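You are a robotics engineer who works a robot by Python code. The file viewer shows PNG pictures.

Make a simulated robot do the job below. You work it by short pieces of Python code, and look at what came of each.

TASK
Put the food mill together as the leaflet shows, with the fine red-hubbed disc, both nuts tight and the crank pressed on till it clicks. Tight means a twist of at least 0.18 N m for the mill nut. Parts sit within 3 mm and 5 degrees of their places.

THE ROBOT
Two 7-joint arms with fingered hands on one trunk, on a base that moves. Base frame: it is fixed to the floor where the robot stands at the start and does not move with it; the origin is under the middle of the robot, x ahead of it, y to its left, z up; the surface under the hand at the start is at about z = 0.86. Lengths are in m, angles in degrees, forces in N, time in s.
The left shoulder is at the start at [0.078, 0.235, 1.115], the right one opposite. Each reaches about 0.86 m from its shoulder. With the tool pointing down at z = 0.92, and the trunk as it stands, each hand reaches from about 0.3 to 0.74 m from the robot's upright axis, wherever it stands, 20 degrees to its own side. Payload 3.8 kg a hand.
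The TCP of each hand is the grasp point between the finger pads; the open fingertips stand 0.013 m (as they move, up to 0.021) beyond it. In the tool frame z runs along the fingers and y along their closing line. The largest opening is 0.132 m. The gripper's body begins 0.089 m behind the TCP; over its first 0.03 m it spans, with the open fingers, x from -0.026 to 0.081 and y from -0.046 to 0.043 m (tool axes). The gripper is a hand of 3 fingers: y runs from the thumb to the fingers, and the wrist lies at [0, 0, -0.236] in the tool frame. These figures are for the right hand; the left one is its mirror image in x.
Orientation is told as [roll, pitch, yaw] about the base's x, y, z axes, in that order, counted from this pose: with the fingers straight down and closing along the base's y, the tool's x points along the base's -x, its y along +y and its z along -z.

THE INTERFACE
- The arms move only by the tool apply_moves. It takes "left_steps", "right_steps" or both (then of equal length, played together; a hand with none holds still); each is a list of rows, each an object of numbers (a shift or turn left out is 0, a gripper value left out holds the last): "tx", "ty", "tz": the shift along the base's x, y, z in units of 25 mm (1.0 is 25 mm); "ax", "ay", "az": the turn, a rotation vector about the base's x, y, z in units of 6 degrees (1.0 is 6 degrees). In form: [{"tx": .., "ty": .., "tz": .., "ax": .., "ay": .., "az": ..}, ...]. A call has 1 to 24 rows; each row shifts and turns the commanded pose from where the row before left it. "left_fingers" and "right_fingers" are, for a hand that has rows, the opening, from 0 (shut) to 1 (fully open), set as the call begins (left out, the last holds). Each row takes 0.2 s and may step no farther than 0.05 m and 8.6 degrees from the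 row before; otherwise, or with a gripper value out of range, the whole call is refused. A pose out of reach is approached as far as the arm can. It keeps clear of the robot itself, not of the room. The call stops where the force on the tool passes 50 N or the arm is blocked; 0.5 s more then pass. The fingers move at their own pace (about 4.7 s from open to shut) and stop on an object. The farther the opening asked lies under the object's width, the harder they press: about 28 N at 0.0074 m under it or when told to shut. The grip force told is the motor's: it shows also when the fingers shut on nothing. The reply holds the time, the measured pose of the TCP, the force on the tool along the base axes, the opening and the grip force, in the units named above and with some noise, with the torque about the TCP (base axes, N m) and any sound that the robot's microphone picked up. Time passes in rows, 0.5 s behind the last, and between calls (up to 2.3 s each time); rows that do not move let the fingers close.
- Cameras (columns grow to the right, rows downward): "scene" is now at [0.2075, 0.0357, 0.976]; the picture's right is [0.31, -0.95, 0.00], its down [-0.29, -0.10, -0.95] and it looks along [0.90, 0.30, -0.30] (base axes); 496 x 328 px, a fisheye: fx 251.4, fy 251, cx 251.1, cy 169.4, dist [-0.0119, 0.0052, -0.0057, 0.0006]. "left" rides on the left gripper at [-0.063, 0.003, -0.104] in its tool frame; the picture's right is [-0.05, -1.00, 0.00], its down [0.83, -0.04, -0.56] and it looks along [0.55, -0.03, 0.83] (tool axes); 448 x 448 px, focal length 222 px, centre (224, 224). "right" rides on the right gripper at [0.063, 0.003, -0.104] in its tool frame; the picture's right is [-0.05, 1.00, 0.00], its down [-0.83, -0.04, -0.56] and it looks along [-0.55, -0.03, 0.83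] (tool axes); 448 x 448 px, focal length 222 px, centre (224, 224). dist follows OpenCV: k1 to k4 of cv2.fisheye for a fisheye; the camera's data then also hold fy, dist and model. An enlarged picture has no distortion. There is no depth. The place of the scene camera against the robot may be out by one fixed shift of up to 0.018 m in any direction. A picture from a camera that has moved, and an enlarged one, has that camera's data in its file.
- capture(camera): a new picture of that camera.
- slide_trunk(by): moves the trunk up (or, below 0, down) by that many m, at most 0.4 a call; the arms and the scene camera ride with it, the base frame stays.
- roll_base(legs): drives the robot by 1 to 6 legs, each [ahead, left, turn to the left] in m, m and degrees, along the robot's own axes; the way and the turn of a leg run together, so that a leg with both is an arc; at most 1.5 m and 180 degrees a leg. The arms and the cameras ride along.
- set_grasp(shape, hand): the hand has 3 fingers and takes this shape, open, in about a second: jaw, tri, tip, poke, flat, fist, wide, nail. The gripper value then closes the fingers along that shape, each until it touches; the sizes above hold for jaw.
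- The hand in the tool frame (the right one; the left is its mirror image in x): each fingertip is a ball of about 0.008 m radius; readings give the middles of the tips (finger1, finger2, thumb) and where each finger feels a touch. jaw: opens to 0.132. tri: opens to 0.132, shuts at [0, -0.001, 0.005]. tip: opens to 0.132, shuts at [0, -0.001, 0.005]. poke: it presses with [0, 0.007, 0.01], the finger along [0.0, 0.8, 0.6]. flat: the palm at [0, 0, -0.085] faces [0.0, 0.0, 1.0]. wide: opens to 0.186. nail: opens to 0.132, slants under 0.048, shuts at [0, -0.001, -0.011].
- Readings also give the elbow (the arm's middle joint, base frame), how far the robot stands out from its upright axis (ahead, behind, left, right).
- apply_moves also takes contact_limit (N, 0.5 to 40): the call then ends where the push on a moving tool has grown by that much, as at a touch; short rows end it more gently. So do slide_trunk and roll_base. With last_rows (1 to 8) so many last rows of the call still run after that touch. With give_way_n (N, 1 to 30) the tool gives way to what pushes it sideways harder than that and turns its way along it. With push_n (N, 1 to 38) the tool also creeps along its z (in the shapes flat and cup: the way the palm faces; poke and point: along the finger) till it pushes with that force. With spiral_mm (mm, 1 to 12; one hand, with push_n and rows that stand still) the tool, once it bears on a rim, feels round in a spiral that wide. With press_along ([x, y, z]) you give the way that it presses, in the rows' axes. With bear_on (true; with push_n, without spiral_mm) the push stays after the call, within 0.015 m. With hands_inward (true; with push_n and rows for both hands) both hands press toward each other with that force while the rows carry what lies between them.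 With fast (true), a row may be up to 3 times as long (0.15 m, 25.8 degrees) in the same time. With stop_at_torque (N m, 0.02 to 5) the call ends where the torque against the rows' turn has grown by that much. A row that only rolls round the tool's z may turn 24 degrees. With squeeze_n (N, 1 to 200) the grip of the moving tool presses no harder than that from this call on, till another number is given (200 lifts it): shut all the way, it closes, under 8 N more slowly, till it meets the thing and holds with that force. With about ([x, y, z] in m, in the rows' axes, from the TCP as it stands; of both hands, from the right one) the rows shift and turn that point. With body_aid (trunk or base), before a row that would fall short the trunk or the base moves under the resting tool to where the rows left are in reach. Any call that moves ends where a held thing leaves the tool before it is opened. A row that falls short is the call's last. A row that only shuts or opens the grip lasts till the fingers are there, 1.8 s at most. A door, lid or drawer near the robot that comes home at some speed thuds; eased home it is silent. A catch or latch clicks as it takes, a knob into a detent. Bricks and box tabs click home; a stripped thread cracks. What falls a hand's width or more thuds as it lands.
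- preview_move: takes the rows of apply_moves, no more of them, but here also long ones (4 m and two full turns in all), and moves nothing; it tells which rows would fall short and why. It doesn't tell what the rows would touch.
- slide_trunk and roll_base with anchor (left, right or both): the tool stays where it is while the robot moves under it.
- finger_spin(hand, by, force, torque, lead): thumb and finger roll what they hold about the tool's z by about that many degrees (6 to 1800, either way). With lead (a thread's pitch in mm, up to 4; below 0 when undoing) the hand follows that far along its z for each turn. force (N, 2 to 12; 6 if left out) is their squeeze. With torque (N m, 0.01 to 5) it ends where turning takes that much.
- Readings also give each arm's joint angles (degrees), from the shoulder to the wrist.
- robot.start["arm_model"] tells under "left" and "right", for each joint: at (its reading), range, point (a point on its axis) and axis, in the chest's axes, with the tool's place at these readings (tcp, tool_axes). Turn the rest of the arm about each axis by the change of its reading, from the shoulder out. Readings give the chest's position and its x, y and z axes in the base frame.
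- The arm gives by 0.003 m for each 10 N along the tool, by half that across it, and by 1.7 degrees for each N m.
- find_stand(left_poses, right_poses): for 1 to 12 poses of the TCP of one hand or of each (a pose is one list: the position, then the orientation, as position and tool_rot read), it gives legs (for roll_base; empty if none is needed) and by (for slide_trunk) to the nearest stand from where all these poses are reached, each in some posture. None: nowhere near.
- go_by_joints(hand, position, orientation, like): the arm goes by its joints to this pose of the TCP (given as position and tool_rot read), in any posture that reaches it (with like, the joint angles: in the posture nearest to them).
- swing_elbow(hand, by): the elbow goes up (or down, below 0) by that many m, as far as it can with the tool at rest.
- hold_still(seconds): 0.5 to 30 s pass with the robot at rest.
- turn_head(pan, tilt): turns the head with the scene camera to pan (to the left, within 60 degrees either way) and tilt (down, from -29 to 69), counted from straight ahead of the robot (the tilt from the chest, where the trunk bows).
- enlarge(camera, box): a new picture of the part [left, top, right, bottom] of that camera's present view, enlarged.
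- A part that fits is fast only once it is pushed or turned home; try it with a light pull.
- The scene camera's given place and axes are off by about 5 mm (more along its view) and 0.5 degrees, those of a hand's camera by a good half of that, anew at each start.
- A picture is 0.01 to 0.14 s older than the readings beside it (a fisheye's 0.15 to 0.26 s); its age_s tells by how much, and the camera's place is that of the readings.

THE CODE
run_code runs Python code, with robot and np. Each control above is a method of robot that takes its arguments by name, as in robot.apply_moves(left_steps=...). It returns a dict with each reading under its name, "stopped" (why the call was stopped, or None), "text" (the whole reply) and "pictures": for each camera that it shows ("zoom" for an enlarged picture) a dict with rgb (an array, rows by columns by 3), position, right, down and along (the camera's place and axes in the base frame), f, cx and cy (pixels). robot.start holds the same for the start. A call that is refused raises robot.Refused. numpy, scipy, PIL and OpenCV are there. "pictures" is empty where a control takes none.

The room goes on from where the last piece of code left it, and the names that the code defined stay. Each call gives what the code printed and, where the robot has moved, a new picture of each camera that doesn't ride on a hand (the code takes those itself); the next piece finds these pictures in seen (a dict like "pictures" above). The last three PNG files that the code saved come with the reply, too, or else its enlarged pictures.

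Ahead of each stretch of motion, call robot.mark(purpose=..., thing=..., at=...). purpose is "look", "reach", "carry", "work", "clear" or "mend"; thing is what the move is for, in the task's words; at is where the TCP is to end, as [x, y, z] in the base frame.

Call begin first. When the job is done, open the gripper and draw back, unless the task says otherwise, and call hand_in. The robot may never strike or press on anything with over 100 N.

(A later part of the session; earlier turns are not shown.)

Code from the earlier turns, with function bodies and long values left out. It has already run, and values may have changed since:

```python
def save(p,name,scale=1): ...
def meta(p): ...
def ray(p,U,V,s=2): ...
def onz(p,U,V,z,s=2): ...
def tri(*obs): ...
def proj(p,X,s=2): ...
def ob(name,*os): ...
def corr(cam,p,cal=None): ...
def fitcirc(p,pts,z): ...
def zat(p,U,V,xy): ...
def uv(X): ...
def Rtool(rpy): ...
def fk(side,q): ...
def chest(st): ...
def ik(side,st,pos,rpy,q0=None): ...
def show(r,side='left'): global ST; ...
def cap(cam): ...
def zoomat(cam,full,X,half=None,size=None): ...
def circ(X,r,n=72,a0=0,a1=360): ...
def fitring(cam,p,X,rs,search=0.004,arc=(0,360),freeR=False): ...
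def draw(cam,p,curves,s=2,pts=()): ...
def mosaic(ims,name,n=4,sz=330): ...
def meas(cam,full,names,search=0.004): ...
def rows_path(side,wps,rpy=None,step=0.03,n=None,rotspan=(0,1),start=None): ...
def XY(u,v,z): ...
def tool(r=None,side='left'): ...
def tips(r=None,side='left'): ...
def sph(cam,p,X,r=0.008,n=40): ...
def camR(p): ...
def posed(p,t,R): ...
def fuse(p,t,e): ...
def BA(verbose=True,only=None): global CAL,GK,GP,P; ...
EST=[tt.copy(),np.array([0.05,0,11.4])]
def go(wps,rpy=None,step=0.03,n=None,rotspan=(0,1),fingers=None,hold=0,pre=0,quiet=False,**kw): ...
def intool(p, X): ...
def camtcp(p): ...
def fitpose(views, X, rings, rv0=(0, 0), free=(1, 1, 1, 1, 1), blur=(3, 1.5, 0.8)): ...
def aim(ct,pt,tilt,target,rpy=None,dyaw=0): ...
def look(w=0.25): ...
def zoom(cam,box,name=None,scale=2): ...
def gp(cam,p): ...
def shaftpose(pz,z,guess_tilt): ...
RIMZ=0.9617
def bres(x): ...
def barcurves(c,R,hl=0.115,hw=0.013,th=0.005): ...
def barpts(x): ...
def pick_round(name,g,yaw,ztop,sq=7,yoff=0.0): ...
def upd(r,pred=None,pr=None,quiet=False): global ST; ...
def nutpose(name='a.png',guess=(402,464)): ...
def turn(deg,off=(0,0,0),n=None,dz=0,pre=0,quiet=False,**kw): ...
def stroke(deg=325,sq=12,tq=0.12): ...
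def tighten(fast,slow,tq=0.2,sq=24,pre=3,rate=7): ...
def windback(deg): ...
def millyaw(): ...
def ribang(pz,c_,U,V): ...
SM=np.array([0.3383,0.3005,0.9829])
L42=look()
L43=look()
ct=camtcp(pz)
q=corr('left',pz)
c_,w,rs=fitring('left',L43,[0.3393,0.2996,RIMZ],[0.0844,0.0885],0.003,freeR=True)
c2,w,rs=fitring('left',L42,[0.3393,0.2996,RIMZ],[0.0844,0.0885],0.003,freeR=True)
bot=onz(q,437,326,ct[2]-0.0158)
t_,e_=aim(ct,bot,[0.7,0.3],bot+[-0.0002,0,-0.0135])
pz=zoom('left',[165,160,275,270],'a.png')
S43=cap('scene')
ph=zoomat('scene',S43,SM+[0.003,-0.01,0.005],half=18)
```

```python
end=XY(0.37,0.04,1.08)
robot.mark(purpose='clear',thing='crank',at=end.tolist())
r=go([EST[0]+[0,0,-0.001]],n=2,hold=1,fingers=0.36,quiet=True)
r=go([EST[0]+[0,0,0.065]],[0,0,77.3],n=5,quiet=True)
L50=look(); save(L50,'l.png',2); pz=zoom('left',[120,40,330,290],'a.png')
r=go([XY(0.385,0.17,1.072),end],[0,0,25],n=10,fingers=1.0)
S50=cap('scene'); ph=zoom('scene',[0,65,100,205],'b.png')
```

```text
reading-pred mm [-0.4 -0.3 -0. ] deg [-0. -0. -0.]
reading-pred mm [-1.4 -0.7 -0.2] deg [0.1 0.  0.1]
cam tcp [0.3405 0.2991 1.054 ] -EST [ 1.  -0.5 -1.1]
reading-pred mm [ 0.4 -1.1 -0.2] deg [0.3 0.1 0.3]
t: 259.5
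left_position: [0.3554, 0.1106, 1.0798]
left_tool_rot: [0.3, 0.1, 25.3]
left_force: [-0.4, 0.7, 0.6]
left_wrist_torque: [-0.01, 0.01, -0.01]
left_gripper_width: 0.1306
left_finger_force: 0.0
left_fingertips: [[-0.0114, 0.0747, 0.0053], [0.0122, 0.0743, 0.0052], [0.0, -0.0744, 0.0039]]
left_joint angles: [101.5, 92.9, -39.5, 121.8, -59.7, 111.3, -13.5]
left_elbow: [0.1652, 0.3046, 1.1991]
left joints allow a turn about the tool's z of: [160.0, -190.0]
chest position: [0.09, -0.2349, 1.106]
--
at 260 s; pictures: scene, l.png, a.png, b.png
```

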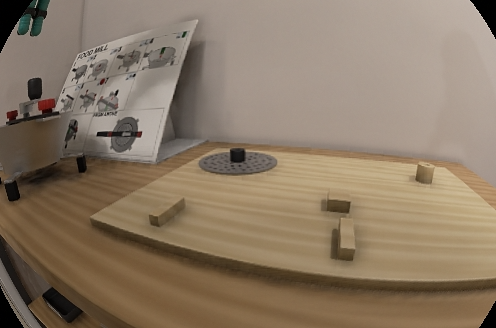

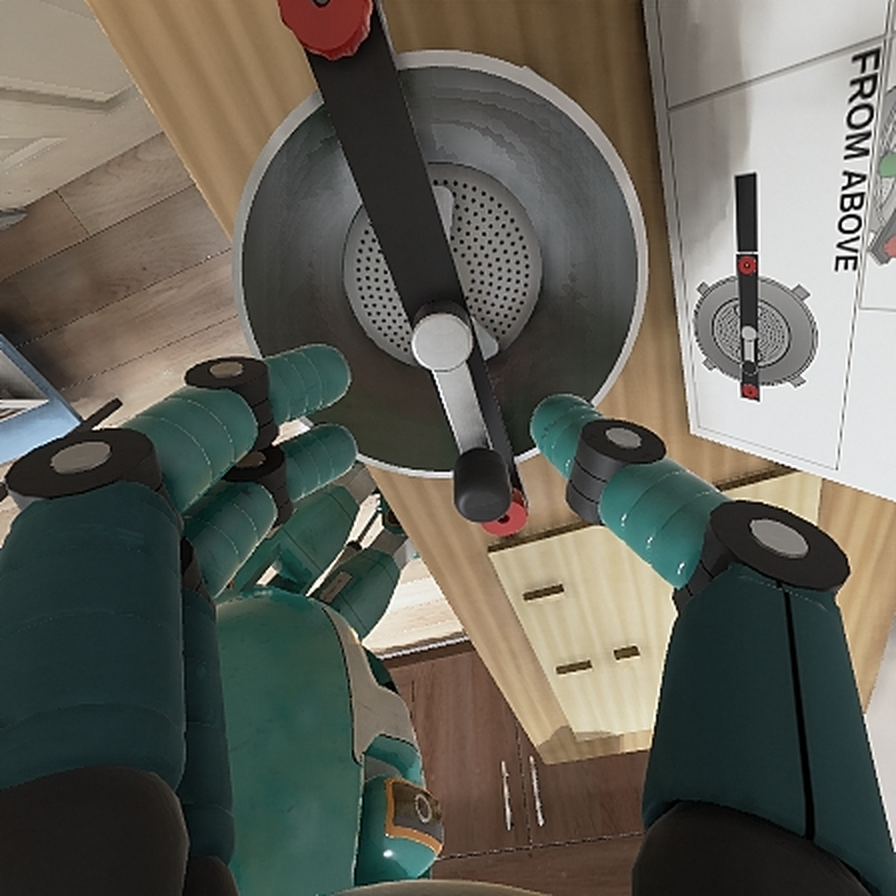

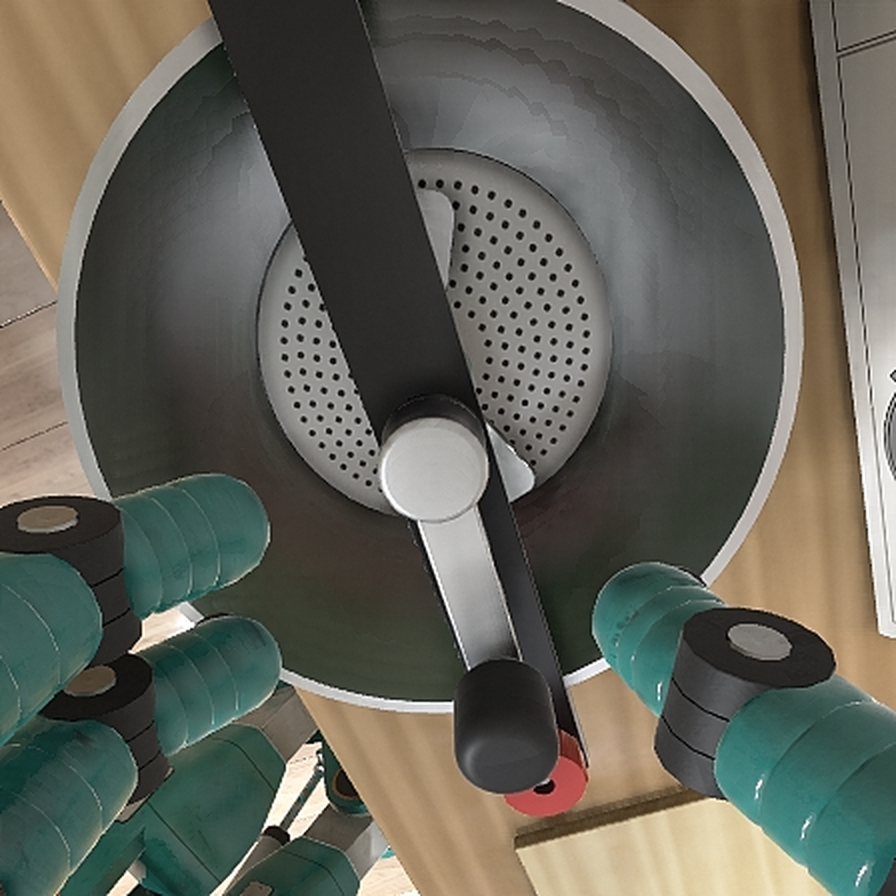

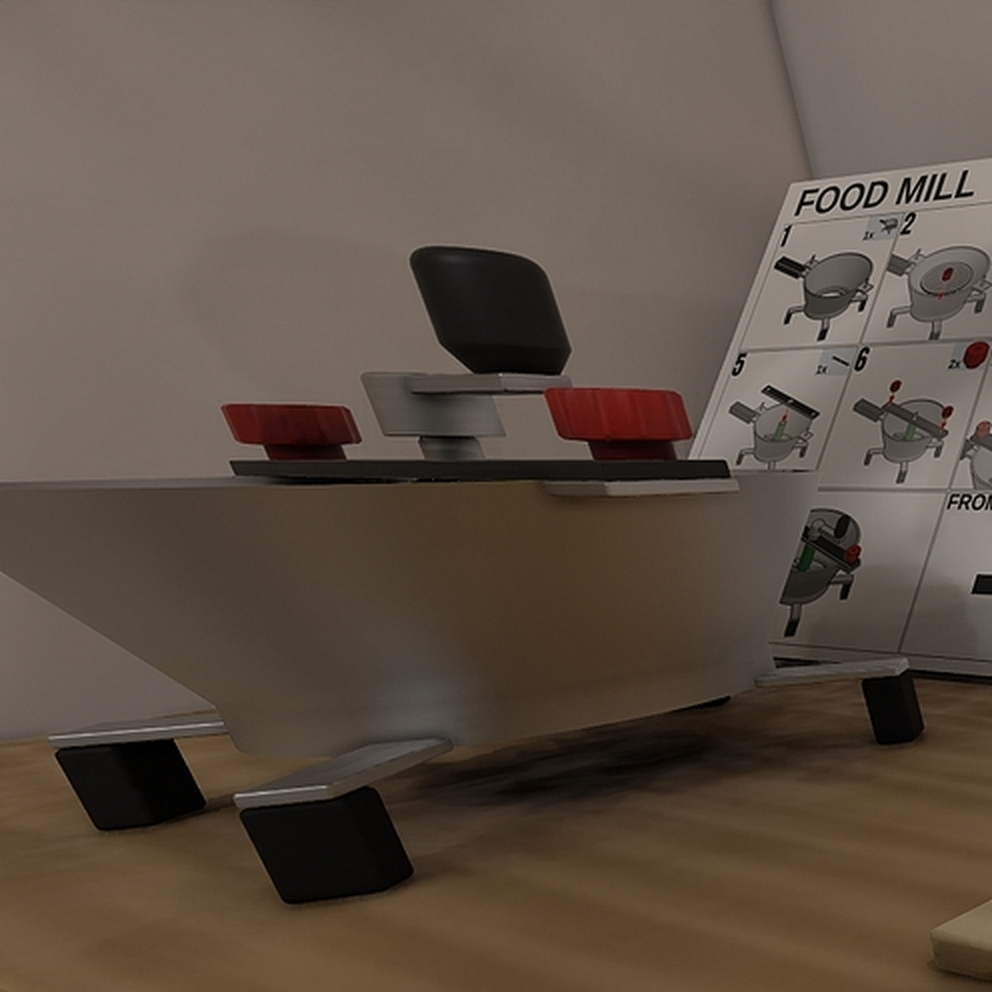

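Request:
hand_in()

```text
Handed in.
```

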